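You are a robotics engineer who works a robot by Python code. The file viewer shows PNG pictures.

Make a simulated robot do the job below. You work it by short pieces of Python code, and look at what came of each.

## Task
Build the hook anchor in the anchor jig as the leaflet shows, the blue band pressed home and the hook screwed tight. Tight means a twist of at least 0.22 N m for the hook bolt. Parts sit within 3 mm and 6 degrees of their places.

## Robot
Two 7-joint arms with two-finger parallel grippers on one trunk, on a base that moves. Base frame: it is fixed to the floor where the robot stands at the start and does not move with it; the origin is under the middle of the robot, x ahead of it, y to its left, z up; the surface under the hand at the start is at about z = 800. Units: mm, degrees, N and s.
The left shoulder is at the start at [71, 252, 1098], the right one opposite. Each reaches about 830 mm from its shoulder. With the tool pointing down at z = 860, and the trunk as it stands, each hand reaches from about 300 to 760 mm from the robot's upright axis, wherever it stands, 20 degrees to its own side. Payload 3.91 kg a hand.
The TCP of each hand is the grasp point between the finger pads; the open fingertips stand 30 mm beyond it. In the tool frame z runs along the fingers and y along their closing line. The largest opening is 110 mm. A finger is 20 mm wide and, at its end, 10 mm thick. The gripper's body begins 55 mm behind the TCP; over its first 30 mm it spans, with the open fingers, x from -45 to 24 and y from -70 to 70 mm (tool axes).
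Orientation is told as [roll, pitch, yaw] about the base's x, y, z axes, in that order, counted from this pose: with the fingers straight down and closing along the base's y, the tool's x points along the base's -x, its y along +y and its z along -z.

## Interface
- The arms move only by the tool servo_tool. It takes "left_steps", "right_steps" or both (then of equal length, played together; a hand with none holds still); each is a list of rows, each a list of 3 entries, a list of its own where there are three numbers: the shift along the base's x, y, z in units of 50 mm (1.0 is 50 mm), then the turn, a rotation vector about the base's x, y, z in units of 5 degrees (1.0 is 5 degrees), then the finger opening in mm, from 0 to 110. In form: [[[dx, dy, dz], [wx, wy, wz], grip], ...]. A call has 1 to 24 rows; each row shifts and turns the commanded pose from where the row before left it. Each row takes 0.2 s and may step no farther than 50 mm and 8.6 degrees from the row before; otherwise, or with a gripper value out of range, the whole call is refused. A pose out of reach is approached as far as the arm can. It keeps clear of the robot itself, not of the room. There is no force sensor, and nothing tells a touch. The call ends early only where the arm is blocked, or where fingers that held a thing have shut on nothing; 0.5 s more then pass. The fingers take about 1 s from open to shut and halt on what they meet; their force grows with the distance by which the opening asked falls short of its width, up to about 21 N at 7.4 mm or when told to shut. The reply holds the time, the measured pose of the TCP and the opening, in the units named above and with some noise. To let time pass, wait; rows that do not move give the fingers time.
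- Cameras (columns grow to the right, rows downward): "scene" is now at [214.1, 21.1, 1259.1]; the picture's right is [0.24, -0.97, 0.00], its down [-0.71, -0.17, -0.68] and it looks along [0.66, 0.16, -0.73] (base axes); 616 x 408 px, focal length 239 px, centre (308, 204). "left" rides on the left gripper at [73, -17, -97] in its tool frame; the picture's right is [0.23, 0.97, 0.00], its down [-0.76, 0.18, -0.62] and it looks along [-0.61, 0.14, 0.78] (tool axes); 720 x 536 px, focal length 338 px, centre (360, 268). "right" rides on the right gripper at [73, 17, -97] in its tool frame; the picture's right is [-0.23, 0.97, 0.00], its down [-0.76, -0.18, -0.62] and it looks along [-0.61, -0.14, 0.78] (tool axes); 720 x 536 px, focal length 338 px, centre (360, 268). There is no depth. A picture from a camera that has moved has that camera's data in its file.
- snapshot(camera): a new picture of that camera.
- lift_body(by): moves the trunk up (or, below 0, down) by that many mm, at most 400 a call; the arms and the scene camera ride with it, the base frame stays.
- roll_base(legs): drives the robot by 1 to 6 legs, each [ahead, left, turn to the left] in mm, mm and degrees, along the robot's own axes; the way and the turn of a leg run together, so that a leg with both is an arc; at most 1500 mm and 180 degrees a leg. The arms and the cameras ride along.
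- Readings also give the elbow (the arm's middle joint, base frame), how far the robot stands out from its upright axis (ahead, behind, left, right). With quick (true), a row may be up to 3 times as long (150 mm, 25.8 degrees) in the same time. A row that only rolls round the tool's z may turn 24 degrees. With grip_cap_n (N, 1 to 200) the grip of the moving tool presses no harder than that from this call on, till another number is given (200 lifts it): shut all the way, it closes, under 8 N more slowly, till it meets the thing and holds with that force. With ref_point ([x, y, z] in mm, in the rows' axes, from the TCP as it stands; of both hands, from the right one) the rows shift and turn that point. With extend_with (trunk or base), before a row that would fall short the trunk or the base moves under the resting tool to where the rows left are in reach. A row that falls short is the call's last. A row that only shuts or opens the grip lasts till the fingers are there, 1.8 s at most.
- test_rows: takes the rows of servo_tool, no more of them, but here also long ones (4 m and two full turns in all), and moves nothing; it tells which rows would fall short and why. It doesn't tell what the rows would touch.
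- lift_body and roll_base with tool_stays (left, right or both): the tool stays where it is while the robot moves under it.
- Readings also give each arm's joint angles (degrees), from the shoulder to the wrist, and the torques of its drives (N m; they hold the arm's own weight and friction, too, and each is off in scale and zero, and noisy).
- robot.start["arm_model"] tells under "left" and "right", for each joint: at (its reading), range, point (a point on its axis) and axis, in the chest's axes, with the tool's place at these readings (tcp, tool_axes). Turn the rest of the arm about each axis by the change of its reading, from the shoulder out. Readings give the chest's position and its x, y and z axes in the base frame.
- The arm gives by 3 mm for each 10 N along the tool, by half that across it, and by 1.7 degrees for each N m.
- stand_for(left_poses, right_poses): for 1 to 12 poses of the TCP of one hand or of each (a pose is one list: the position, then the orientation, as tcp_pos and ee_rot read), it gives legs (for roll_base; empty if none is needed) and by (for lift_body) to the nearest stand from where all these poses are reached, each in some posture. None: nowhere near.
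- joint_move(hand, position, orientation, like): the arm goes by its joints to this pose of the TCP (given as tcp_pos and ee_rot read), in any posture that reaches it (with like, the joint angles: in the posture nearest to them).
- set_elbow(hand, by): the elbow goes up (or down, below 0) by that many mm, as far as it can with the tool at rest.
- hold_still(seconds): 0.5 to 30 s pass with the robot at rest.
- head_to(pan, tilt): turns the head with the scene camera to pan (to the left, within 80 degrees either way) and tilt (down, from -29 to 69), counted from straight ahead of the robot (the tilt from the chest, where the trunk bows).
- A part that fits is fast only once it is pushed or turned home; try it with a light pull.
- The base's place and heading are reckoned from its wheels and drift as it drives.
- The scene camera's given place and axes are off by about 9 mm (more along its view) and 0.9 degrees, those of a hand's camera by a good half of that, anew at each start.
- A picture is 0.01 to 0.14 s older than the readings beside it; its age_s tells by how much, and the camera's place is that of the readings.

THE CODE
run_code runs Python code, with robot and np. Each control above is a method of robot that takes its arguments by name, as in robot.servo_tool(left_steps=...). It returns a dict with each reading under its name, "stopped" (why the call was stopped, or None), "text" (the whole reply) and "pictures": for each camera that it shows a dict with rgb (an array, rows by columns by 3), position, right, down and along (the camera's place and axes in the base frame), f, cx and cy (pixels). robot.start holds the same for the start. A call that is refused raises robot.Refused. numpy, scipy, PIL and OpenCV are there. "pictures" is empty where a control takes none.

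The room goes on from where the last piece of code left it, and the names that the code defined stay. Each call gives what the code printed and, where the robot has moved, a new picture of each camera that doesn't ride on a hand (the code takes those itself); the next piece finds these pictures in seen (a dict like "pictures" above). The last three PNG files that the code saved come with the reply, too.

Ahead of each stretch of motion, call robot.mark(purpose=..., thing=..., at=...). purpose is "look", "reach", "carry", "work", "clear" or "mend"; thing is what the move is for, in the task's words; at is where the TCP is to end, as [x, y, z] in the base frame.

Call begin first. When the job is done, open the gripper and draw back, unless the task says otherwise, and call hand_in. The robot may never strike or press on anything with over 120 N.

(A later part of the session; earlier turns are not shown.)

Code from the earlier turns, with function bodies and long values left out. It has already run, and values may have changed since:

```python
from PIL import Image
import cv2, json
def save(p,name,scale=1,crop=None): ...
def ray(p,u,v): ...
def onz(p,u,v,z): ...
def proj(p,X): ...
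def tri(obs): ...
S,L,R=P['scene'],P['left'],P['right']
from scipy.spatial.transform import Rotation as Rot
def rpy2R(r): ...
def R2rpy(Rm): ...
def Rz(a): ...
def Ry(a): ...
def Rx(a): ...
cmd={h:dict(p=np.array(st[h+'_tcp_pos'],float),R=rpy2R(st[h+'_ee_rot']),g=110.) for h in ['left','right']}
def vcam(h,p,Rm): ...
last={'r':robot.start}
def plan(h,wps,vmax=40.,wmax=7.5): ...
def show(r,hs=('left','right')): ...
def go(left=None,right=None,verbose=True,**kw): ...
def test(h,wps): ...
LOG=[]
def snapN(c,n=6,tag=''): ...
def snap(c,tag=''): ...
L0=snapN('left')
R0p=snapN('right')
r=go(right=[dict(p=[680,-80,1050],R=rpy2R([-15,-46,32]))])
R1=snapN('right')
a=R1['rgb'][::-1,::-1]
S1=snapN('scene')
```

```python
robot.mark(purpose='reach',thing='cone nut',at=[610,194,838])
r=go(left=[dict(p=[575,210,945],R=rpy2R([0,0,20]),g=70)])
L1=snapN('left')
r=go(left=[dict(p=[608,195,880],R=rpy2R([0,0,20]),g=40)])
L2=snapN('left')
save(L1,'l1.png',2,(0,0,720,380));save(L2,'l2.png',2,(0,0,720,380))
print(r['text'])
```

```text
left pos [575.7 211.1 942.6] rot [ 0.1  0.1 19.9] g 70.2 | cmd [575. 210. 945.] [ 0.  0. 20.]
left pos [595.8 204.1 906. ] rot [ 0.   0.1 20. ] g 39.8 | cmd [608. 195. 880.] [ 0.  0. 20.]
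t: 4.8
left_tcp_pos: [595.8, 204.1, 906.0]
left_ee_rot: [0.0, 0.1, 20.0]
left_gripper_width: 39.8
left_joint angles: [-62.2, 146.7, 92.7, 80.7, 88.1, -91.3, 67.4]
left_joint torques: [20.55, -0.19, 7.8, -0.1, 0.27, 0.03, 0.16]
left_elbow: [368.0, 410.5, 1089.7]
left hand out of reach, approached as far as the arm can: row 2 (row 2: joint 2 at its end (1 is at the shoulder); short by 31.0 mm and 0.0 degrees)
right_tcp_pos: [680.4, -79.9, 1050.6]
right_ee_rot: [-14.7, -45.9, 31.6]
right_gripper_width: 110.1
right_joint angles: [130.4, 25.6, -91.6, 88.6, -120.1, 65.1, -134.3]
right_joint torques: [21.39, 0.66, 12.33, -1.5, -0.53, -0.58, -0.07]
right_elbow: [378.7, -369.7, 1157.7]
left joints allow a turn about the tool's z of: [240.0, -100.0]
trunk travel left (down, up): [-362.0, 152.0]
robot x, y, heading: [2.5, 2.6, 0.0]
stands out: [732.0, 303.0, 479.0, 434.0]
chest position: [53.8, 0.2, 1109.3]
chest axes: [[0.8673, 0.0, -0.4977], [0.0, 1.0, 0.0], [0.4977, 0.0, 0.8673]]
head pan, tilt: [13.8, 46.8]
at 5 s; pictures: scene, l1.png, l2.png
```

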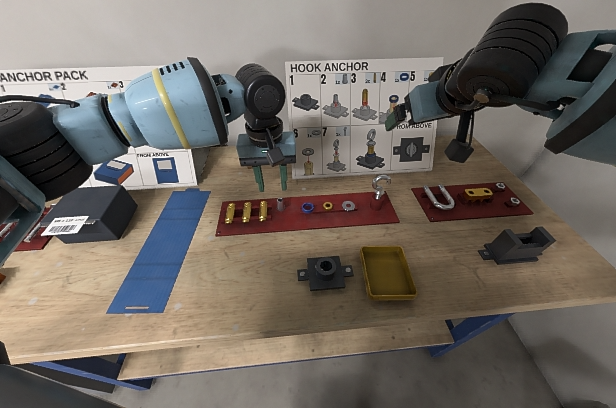

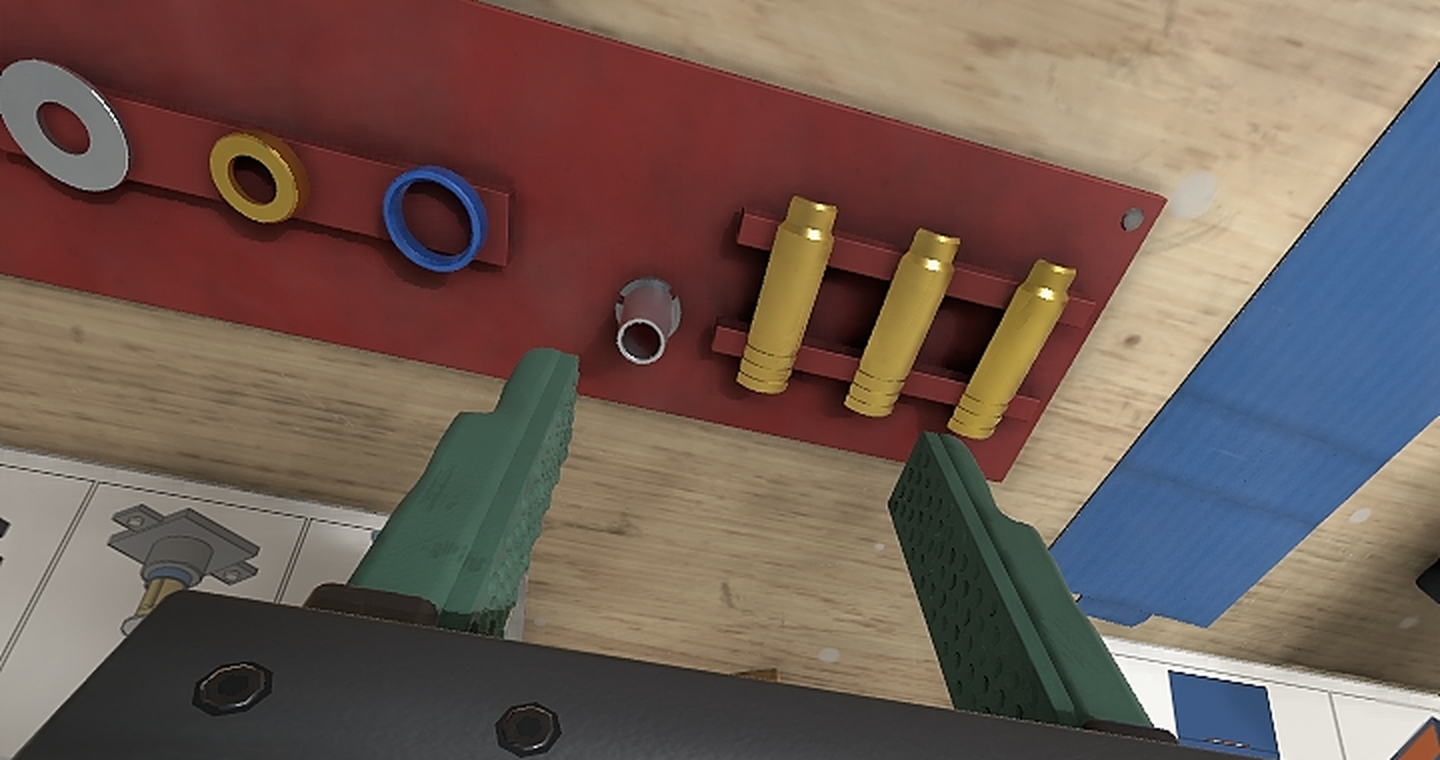

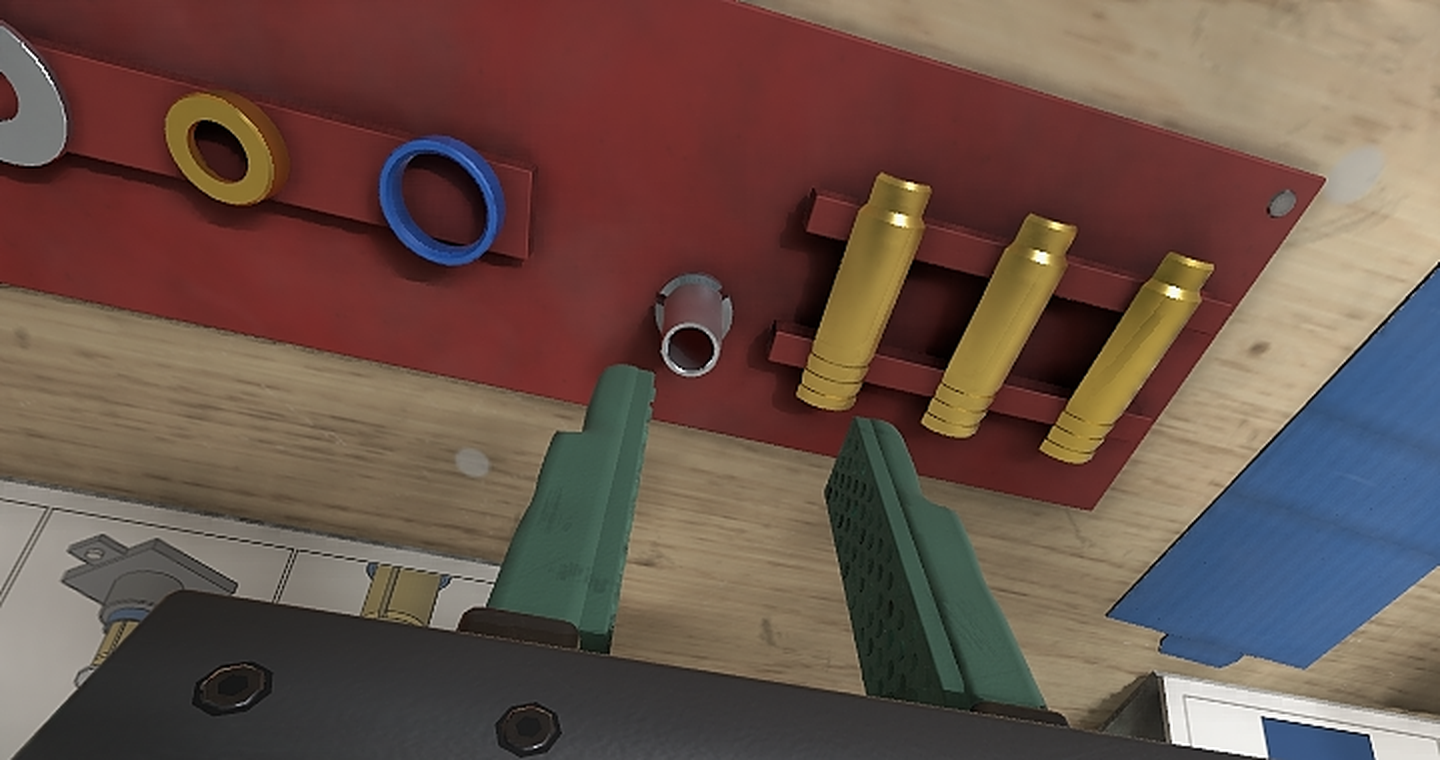

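```python
def sync(h):
    r=last['r'];cmd[h]['p']=np.array(r[h+'_tcp_pos'],float);cmd[h]['R']=rpy2R(r[h+'_ee_rot'])
sync('left')
print(robot.test_rows(left_steps=[[[0,0,0.02],[0,0,0],40]])['text'])
test('left',[dict(p=[610,194,838])])
from scipy.optimize import least_squares
AM=robot.start['arm_model']
def fk(h,q,chest=None,full=False):
    m=AM[h];Rm=np.eye(3);t=np.zeros(3);pts=[]
    for i in range(7):
        a=np.array(m['axis'][i]);p=np.array(m['point'][i]);pts.append(Rm@p+t)
        Ri=Rot.from_rotvec(a/np.linalg.norm(a)*np.radians(q[i]-m['at'][i])).as_matrix()
        t=t+Rm@(p-Ri@p);Rm=Rm@Ri
    r=last['r'];C=np.array(r['chest axes']).T;c=np.array(r['chest position'])
    if chest is not None: c,C=chest
    P_=c+C@(Rm@np.array(m['tcp'])+t);R_=C@Rm@np.array(m['tool_axes']).T
    if full: return P_,R_,[c+C@p for p in pts]
    return P_,R_
for h in ['left','right']:
    p,Rm=fk(h,last['r'][h+'_joint angles']);print(p,R2rpy(Rm))
def ik(h,p,Rm,q0,chest=None):
    rg=np.array(AM[h]['range']);mid=rg.mean(1);hw=(rg[:,1]-rg[:,0])/2
    def f(q):
        P_,R_=fk(h,q,chest)
        return np.r_[P_-p,Rot.from_matrix(R_@Rm.T).as_rotvec(degrees=True)*3,0.5*((q-mid)/hw)**3]
    s=least_squares(f,np.clip(q0,rg[:,0]+1,rg[:,1]-1),bounds=(rg[:,0],rg[:,1]),max_nfev=60)
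    return s.x,np.linalg.norm(s.fun[:6])
def tilt(az,th,flip=False):
    """tool points toward azimuth az, th from straight down; flip: camera on the upper side"""
    return rpy2R([0,-th,az])@(Rz(180) if flip else np.eye(3))
J=np.array([456,44,860.])
def tp(X,Rm,d=22): return np.array(X)-Rm[:,2]*d
cases={'cone':([610,194,815],tilt(20,0)),'jig':([456,44,820],tilt(20,0)),
 'shA':([545,320,797],tilt(20,45)),'shAf':([545,320,797],tilt(20,45,1)),'shC':([575,230,797],tilt(20,45)),'shCf':([575,230,797],tilt(20,45,1)),
 'front':(J,tilt(20,45)),'frontf':(J,tilt(20,45,1)),'bl':(J,tilt(-100,45)),'blf':(J,tilt(-100,45,1)),'br':(J,tilt(140,45)),'brf':(J,tilt(140,45,1)),
 'band':([625,115,797],tilt(-70,0)),'hook':([680,-40,860],tilt(-70,0))}
for h in ['left','right']:
    for k,(X,Rm) in cases.items():
        out=[]
        for q0 in ([120,30,-80,90,90,-80,0],[120,30,-80,90,-90,80,0]):
            best=min((ik(h,tp(X,Rm),Rm,np.array(q0[:6]+[j7],float)) for j7 in (-100,100)),key=lambda t:t[1])
            out.append((best[0].round().astype(int).tolist(),round(best[1],1)))
        print(h,k,out)
```

```text
every row is in reach
left hand would fall short: row 1 (row 1: joint 2 at its end (1 is at the shoulder); short by 66.0 mm and 0.0 degrees; another posture of the arm reaches the last pose; with extend_with the robot looks for a place from which the rows are in reach)
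[595.63 204.33 906.13] [ 0.    0.05 20.07]
[ 681.25  -80.3  1049.64] [-14.61 -45.78  31.61]
left cone [([113, 29, -91, 74, 86, -84, 65], np.float64(0.0)), ([116, 29, -96, 74, -91, 81, -115], np.float64(0.0))]
left jig [([116, 21, -97, 104, 85, -82, 103], np.float64(0.0)), ([119, 21, -100, 104, -94, 80, -76], np.float64(0.0))]
left shA [([82, 59, -75, 121, 20, -80, 87], np.float64(0.0)), ([100, 60, -96, 121, -157, 77, -84], np.float64(0.0))]
left shAf [([86, 59, -80, 121, 21, -79, -91], np.float64(0.0)), ([97, 60, -92, 121, -158, 77, 95], np.float64(0.0))]
left shC [([90, 43, -81, 114, 20, -88, 91], np.float64(0.0)), ([112, 41, -109, 114, -151, 81, -72], np.float64(0.0))]
left shCf [([96, 43, -89, 114, 23, -86, -84], np.float64(0.0)), ([109, 42, -105, 114, -152, 82, 106], np.float64(0.0))]
left front [([127, 7, -112, 121, 53, -101, 137], np.float64(0.0)), ([127, 7, -112, 121, 53, -101, 137], np.float64(0.0))]
left frontf [([131, 5, -116, 121, 56, -97, -40], np.float64(0.0)), ([129, 6, -115, 121, -125, 98, 139], np.float64(0.0))]
left bl [([88, 40, -65, 108, 97, -65, -43], np.float64(0.0)), ([104, 43, -85, 108, -72, 53, 134], np.float64(0.0))]
left blf [([93, 41, -72, 108, 101, -61, 136], np.float64(0.0)), ([95, 42, -75, 108, -78, 59, -44], np.float64(0.0))]
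left br [([121, -6, -112, 57, 119, -115, -159], np.float64(0.0)), ([124, -7, -118, 57, -55, 112, 19], np.float64(0.0))]
left brf [([122, -6, -113, 57, 121, -114, 21], np.float64(0.0)), ([122, -6, -113, 57, -60, 114, -159], np.float64(0.0))]
left band [([111, 16, -91, 63, 84, -83, -23], np.float64(0.0)), ([110, 16, -89, 63, -98, 84, 157], np.float64(0.0))]
left hook [([117, -20, -90, 11, 88, -82, -39], np.float64(22.3)), ([117, -20, -88, 11, -94, 82, 141], np.float64(22.3))]
right cone [([111, -23, -90, 32, 82, -73, 35], np.float64(49.1)), ([111, -23, -90, 32, -98, 73, -145], np.float64(49.1))]
right jig [([116, 6, -97, 91, 86, -83, 66], np.float64(0.0)), ([118, 6, -100, 91, -92, 80, -114], np.float64(0.0))]
right shA [([94, -23, -90, 59, 22, -59, 73], np.float64(44.4)), ([94, -23, -90, 59, -158, 59, -107], np.float64(44.4))]
right shAf [([94, -23, -90, 59, 22, -59, -107], np.float64(44.3)), ([94, -23, -90, 59, -158, 59, 73], np.float64(44.3))]
right shC [([94, -19, -86, 60, 22, -67, 68], np.float64(0.0)), ([107, -20, -104, 60, -142, 60, -99], np.float64(0.0))]
right shCf [([97, -19, -90, 60, 25, -66, -109], np.float64(0.0)), ([106, -20, -103, 60, -143, 61, 80], np.float64(0.0))]
right front [([108, 14, -97, 123, 30, -89, 91], np.float64(0.0)), ([122, 11, -109, 123, -144, 81, -76], np.float64(0.0))]
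right frontf [([112, 14, -101, 123, 32, -86, -85], np.float64(0.0)), ([119, 12, -107, 123, -145, 82, 102], np.float64(0.0))]
right bl [([122, -23, -112, 53, 100, -115, 172], np.float64(10.5)), ([122, -23, -112, 54, -80, 115, -7], np.float64(10.1))]
right blf [([122, -23, -112, 54, 100, -115, -7], np.float64(10.1)), ([122, -23, -112, 53, -80, 115, 172], np.float64(10.5))]
right br [([102, 13, -78, 75, 116, -86, -82], np.float64(0.0)), ([110, 14, -91, 75, -53, 78, 94], np.float64(0.0))]
right brf [([103, 14, -79, 75, 117, -85, 98], np.float64(0.0)), ([109, 14, -89, 75, -55, 79, -85], np.float64(0.0))]
right band [([110, -23, -90, 21, 83, -78, 114], np.float64(20.5)), ([110, -23, -90, 21, -97, 78, -66], np.float64(20.5))]
right hook [([116, -14, -74, 11, 73, -89, 95], np.float64(1.7)), ([117, -14, -84, 11, -97, 88, -85], np.float64(1.7))]
at 5 s; pictures: scene
```

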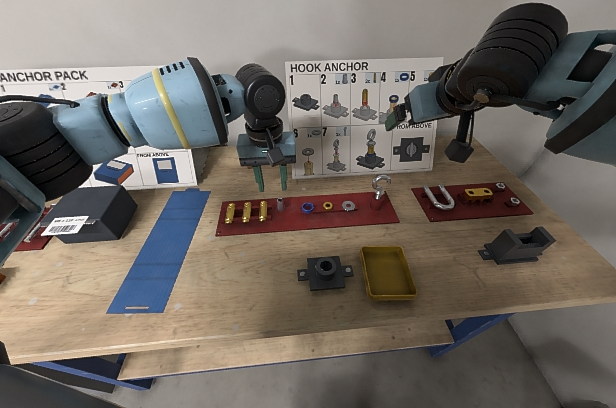

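```python
def pose6(X,Rm,d=22): return np.r_[tp(X,Rm,d),R2rpy(Rm)].round(1).tolist()
Lp=[pose6(*cases[k]) for k in ['cone','jig','shA','front','bl','band']]
Rp=[pose6(*cases[k]) for k in ['shC','br','jig','hook']]+[[700,-45,950,0,0,-70],[670,25,815,0,0,-70]]
print(robot.stand_for(left_poses=Lp,right_poses=Rp)['text'])
print(robot.stand_for(left_poses=Lp+[[700,-45,950,0,0,-70],[670,25,815,0,0,-70]])['text'])
print('bench edge',onz(S,10,363,781),onz(S,300,330,781),onz(S,612,296,781))
print('hook',tri([(S1,205+1212/7,165+228/7),(R,370+126/4,20+1012/4)]))
print('washer',tri([(S1,205+1005/7,165+281/7),(R,370+302/4,20+883/4),(L1,63/2,127/2)]))
for z in (150,250,400,500): print('shelf',z,onz(S,122,379,z),onz(S,452,340,z))
save(R0p['rgb']**0.6*255**0.4,'r.png',10,(390,25,510,140))
save(L0['rgb']**0.6*255**0.4,'l.png',8,(30,0,180,110))
```

```text
legs: [[150.0, 0.0, 0.0], [0.0, 0.0, 15.0]]
by: 100.0
legs: [[150.0, -150.0, 0.0]]
by: 100.0
bench edge [172.47 528.67 781.  ] [338.4   66.71 781.  ] [ 548.67 -526.92  781.  ]
hook (array([658.56, -47.15, 840.04]), [array([-0.3, -0.3]), array([-0.6, -0.2])])
washer (array([648.22,  21.41, 802.78]), [array([-0.9,  0.6]), array([-0.6,  1.5]), array([-1.7, -1.2])])
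shelf 150 [178.95 734.32 150.  ] [ 615.77 -494.85  150.  ]
shelf 250 [182.12 670.02 250.  ] [ 579.56 -448.33  250.  ]
shelf 400 [186.87 573.56 400.  ] [ 525.23 -378.55  400.  ]
shelf 500 [190.04 509.25 500.  ] [ 489.02 -332.03  500.  ]
at 5 s; pictures: scene, r.png, l.png
```

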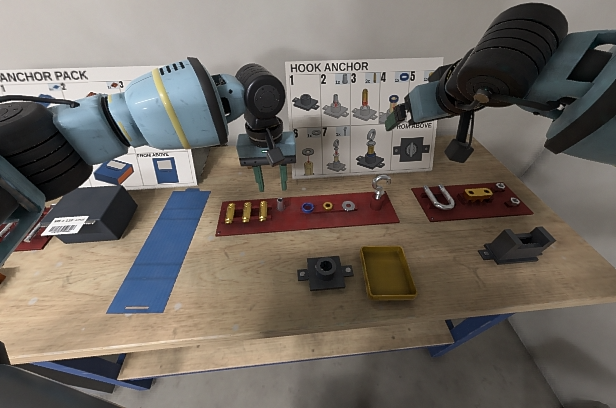

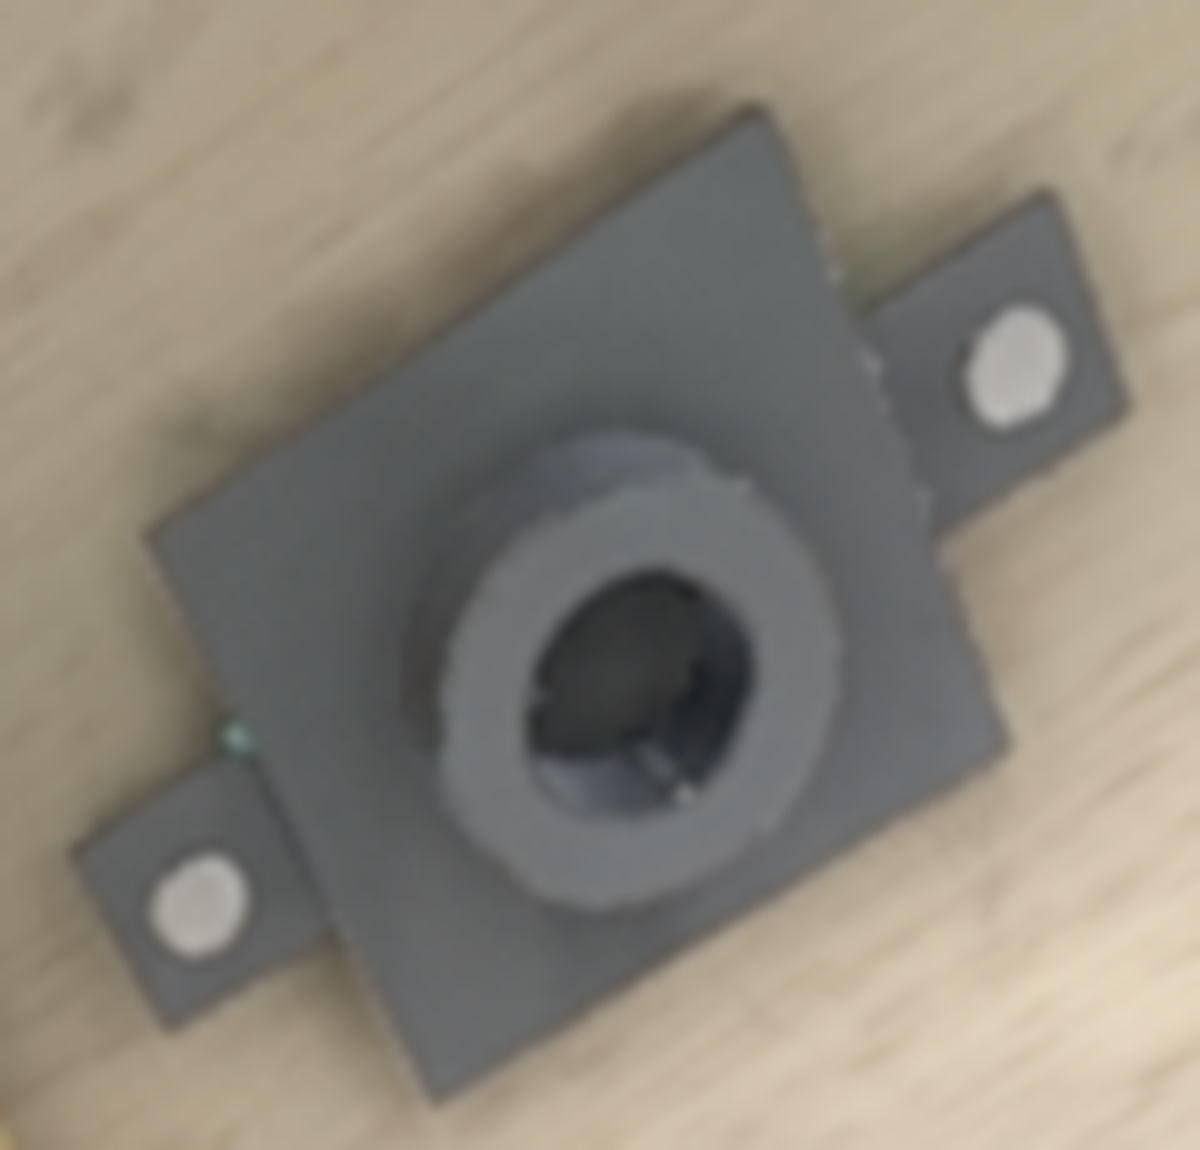

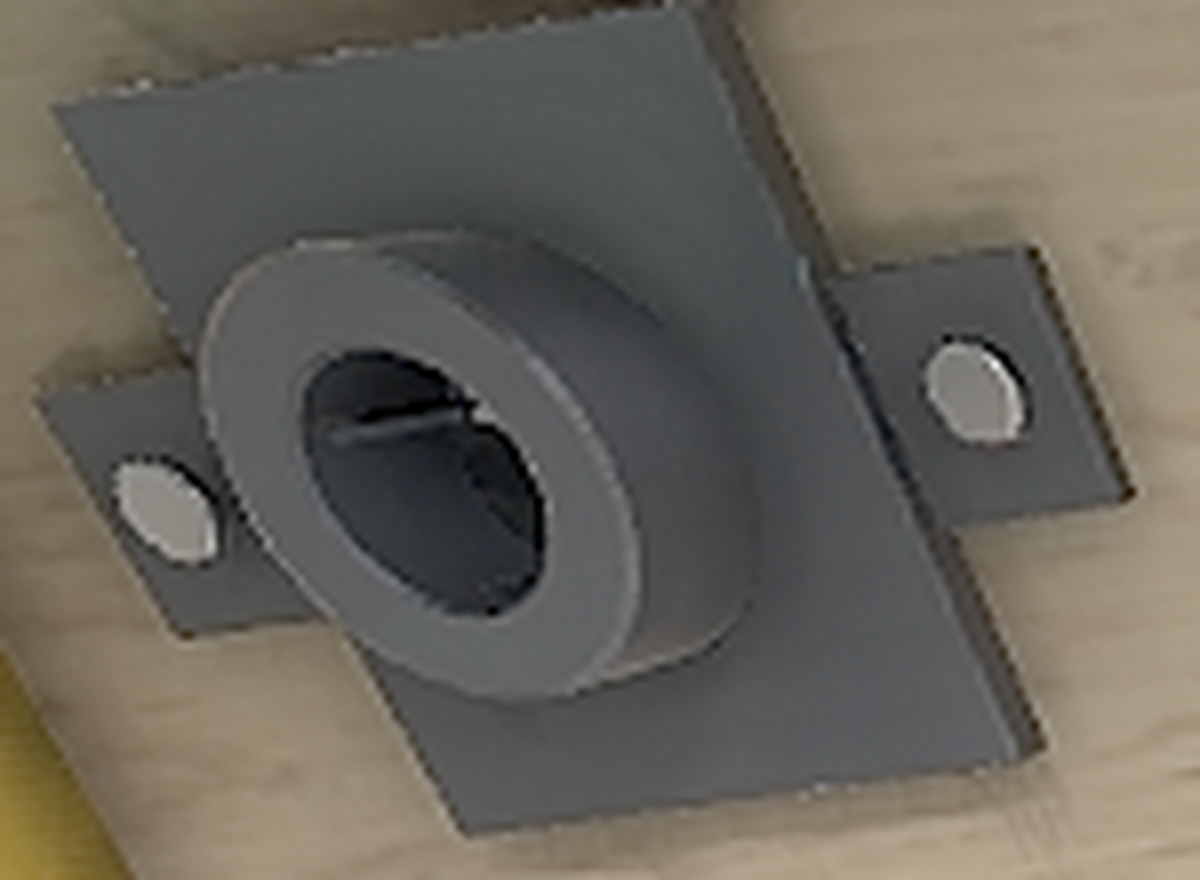

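```python
qn=np.array(last['r']['left_joint angles'])
def simjm(h,q0,q1):
    ps=np.array([fk(h,q0+(q1-q0)*t)[0] for t in np.linspace(0,1,21)])
    a,b=ps[0],ps[-1];t=np.clip((ps-a)@(b-a)/max((b-a)@(b-a),1e-6),0,1)
    return np.linalg.norm(ps-a-t[:,None]*(b-a),axis=1).max().round(),ps.min(0).round(),ps.max(0).round()
for end in ([560,220,960],[450,300,1000]):
  q1,e1=ik('left',np.array(end),tilt(20,0),np.array([113,29,-91,80,86,-90,65.]));print(q1)
  for mid in ([596,204,906],[500,280,1000],[450,330,1000],[420,380,1000],[380,400,1000],[400,450,1000],[350,350,1000]):
    q0,e0=ik('left',np.array(mid),tilt(20,0),qn)
    print(mid,q0.round(),round(e0,1),simjm('left',q0,q1))
```

```text
[128.22  39.48 -93.6   90.8   96.48 -91.65  71.21]
[596, 204, 906] [-56. 147.  82.  81.  94. -85.  67.] 0.0 (np.float64(448.0), array([412., 204., 857.]), array([ 607.,  645., 1045.]))
[500, 280, 1000] [-25. 131.  59. 105. 111. -82.  68.] 0.0 (np.float64(262.0), array([426., 220., 887.]), array([ 560.,  529., 1030.]))
[450, 330, 1000] [-19. 118.  56. 115. 108. -86.  67.] 0.0 (np.float64(164.0), array([417., 220., 891.]), array([ 560.,  484., 1007.]))
[420, 380, 1000] [ -9. 109.  47. 118. 106. -89.  61.] 0.0 (np.float64(105.0), array([406., 220., 894.]), array([ 560.,  463., 1000.]))
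[380, 400, 1000] [  7. 102.  34. 124. 105. -93.  60.] 0.0 (np.float64(82.0), array([380., 220., 906.]), array([ 560.,  434., 1000.]))
[400, 450, 1000] [ 15. 102.  24. 115. 104. -93.  49.] 0.0 (np.float64(87.0), array([397., 220., 898.]), array([ 560.,  470., 1000.]))
[350, 350, 1000] [  7. 105.  36. 133. 108. -90.  71.] 0.0 (np.float64(80.0), array([350., 220., 917.]), array([ 560.,  397., 1000.]))
[132.05  61.64 -88.49 115.61 100.61 -98.48  74.83]
[596, 204, 906] [-56. 147.  82.  81.  94. -85.  67.] 0.0 (np.float64(296.0), array([398., 204., 906.]), array([ 602.,  591., 1072.]))
[500, 280, 1000] [-25. 131.  59. 105. 111. -82.  68.] 0.0 (np.float64(202.0), array([397., 280., 960.]), array([ 500.,  496., 1042.]))
[450, 330, 1000] [-19. 118.  56. 115. 108. -86.  67.] 0.0 (np.float64(140.0), array([392., 300., 959.]), array([ 450.,  458., 1015.]))
[420, 380, 1000] [ -9. 109.  47. 118. 106. -89.  61.] 0.0 (np.float64(73.0), array([387., 300., 957.]), array([ 450.,  444., 1002.]))
[380, 400, 1000] [  7. 102.  34. 124. 105. -93.  60.] 0.0 (np.float64(40.0), array([373., 300., 960.]), array([ 450.,  422., 1000.]))
[400, 450, 1000] [ 15. 102.  24. 115. 104. -93.  49.] 0.0 (np.float64(46.0), array([387., 300., 955.]), array([ 450.,  460., 1000.]))
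[350, 350, 1000] [  7. 105.  36. 133. 108. -90.  71.] 0.0 (np.float64(44.0), array([350., 300., 967.]), array([ 450.,  388., 1000.]))
at 5 s; pictures: none, as the robot has not moved
```

```python
robot.mark(purpose='mend',thing='left arm posture, for the cone nut',at=[580,205,975])
w=[dict(p=[430,370,1030],R=rpy2R([0,0,-10]))]
test('left',w)
r=go(left=w);print(r['left_joint angles'])
L3=snapN('left')
try:
    r=robot.joint_move(hand='left',position=[580,205,975],orientation=[0,0,20],like=[120,35,-88,85,92,-92,68])
    last['r']=r;print(r['text']);sync('left')
    L4=snapN('left')
    save(L3,'l1.png',2,(0,0,720,380));save(L4,'l2.png',2,(0,0,720,380))
except robot.Refused as e: print('refused',e)
```

```text
every row is in reach
left pos [ 426.9  368.2 1030.9] rot [  0.   -0.2 -10. ] g 39.8 | cmd [ 430.  370. 1030.] [  0.   0. -10.]
[-38.8, 108.4, 87.4, 115.2, 103.7, -102.9, 35.0]
t: 13.5
left_tcp_pos: [579.9, 204.8, 974.4]
left_ee_rot: [-0.1, 0.2, 19.8]
left_gripper_width: 39.8
left_joint angles: [123.5, 34.8, -83.5, 84.2, 92.2, -98.7, 69.5]
left_joint torques: [19.43, 0.03, 8.41, -0.71, 0.19, -0.02, 0.14]
left_elbow: [364.0, 416.2, 1117.8]
right_tcp_pos: [681.9, -80.8, 1051.5]
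right_ee_rot: [-14.7, -45.9, 31.6]
right_gripper_width: 110.1
right_joint angles: [130.9, 25.6, -91.4, 88.6, -119.9, 65.3, -134.4]
right_joint torques: [21.37, 1.12, 11.84, -1.36, -0.57, -0.61, -0.08]
right_elbow: [377.7, -370.1, 1153.5]
trunk travel left (down, up): [-362.0, 152.0]
robot x, y, heading: [2.5, 2.6, 0.0]
stands out: [732.0, 304.0, 489.0, 434.0]
chest position: [54.2, 0.8, 1107.0]
chest axes: [[0.8659, 0.0, -0.5002], [0.0, 1.0, 0.0], [0.5002, 0.0, 0.8659]]
head pan, tilt: [13.8, 46.8]
at 13 s; pictures: scene, l1.png, l2.png
```

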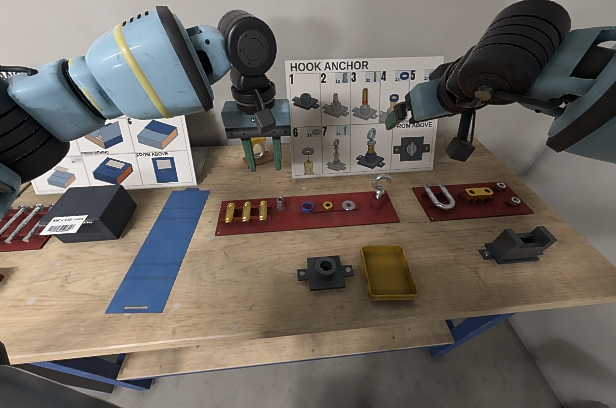

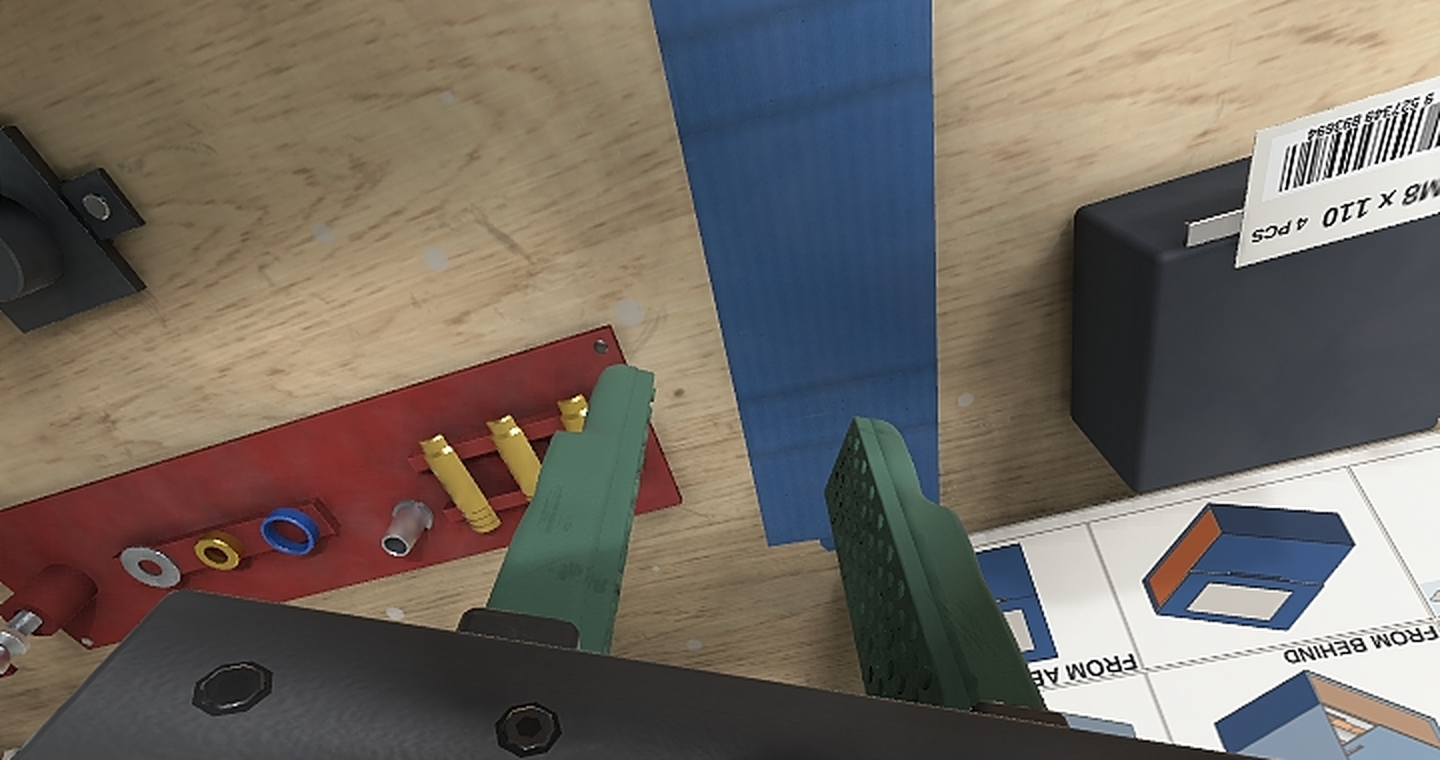

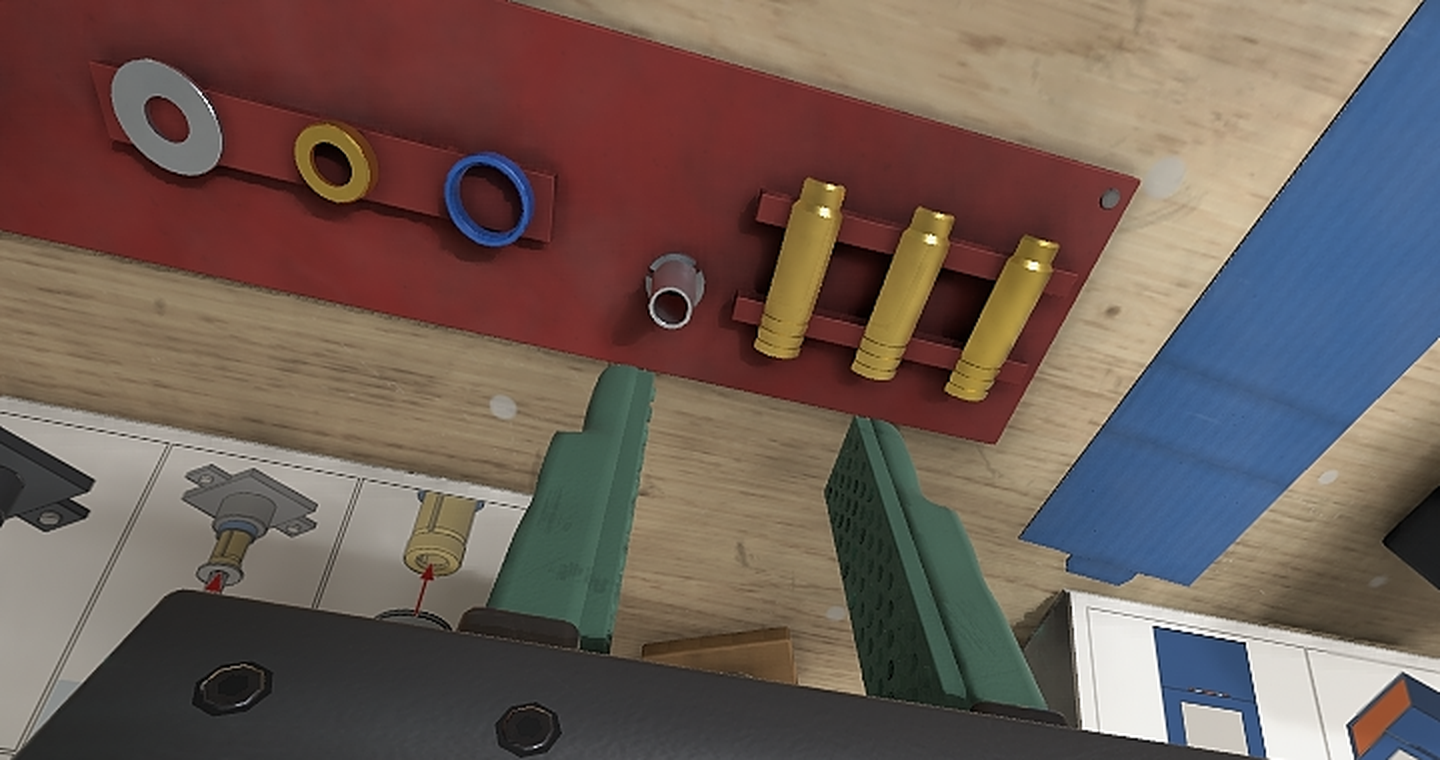

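```python
for p in [L0,L1,L2,L3,L4,R0p,R1]:
    h=p['cam'];Rm=p[h+'_R'];print(h,Rm.T@(p['position']-p[h+'_p']),np.round(Rm.T@p['right'],4).tolist(),np.round(Rm.T@p['along'],4).tolist())
def camR(p):
    M=np.stack([p['right'],p['down'],p['along']],1);U,_,V=np.linalg.svd(M);return U@V
NOM={}
for h,ps in (('left',[L0,L1,L2,L3,L4]),('right',[R0p,R1])):
    NOM[h]=(np.mean([p[h+'_R'].T@(p['position']-p[h+'_p']) for p in ps],0),Rot.from_matrix([p[h+'_R'].T@camR(p) for p in ps]).mean().as_matrix())
def ortho(p,z,x0,x1,y0,y1,res,img=None):
    xs=np.arange(x1,x0,-res);ys=np.arange(y1,y0,-res)
    X=np.stack(list(np.meshgrid(xs,ys,indexing='ij'))+[np.full((len(xs),len(ys)),z)],-1)
    uv=proj(p,X).astype(np.float32);uv[((X-p['position'])@p['along'])<10]=-100
    return cv2.remap((p['rgb'] if img is None else img).astype(np.float32),uv[...,0]-.5,uv[...,1]-.5,cv2.INTER_CUBIC if img is None or img.dtype!=bool else cv2.INTER_NEAREST),X
ims=[np.clip(ortho(p,781,350,780,-150,480,1.)[0],0,255) for p in [L0,L1,L2,L3,L4,R0p]]
save(np.vstack([np.hstack(ims[:2]),np.hstack(ims[2:4]),np.hstack(ims[4:])]),'o.png')
def crop(p,box,s,gam=1):
    a=np.clip(p['rgb'],0,255).astype(np.float32);a=255*(a/255)**gam
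    return np.array(Image.fromarray(a.astype(np.uint8)).crop(box).resize(((box[2]-box[0])*s,(box[3]-box[1])*s),Image.BICUBIC))
save(np.vstack([np.hstack([crop(L0,(190,155,260,225),7,.7),crop(L1,(245,165,315,235),7,.7),crop(L2,(280,175,350,245),7,.7)]),
 np.hstack([crop(L0,(470,215,540,285),7,.7),crop(L1,(430,205,500,275),7,.7),crop(L2,(400,200,470,270),7,.7)])]),'f.png')
```

```text
left [ 73.02 -15.15 -95.67] [0.2254, 0.9743, -0.0006] [-0.6078, 0.1411, 0.7815]
left [ 71.37 -15.85 -97.4 ] [0.228, 0.9737, 0.001] [-0.6083, 0.1416, 0.781]
left [ 71.6  -16.14 -96.78] [0.2274, 0.9738, -0.0001] [-0.6084, 0.1422, 0.7808]
left [ 71.28 -15.98 -96.35] [0.2269, 0.9739, 0.0002] [-0.6061, 0.1411, 0.7827]
left [ 72.06 -16.65 -96.32] [0.2272, 0.9738, 0.0001] [-0.6063, 0.1414, 0.7825]
right [ 72.83  14.97 -96.9 ] [-0.227, 0.9739, -0.0004] [-0.607, -0.1412, 0.782]
right [ 73.42  15.77 -97.98] [-0.2274, 0.9738, -0.0018] [-0.6061, -0.1402, 0.7829]
at 13 s; pictures: o.png, f.png
```

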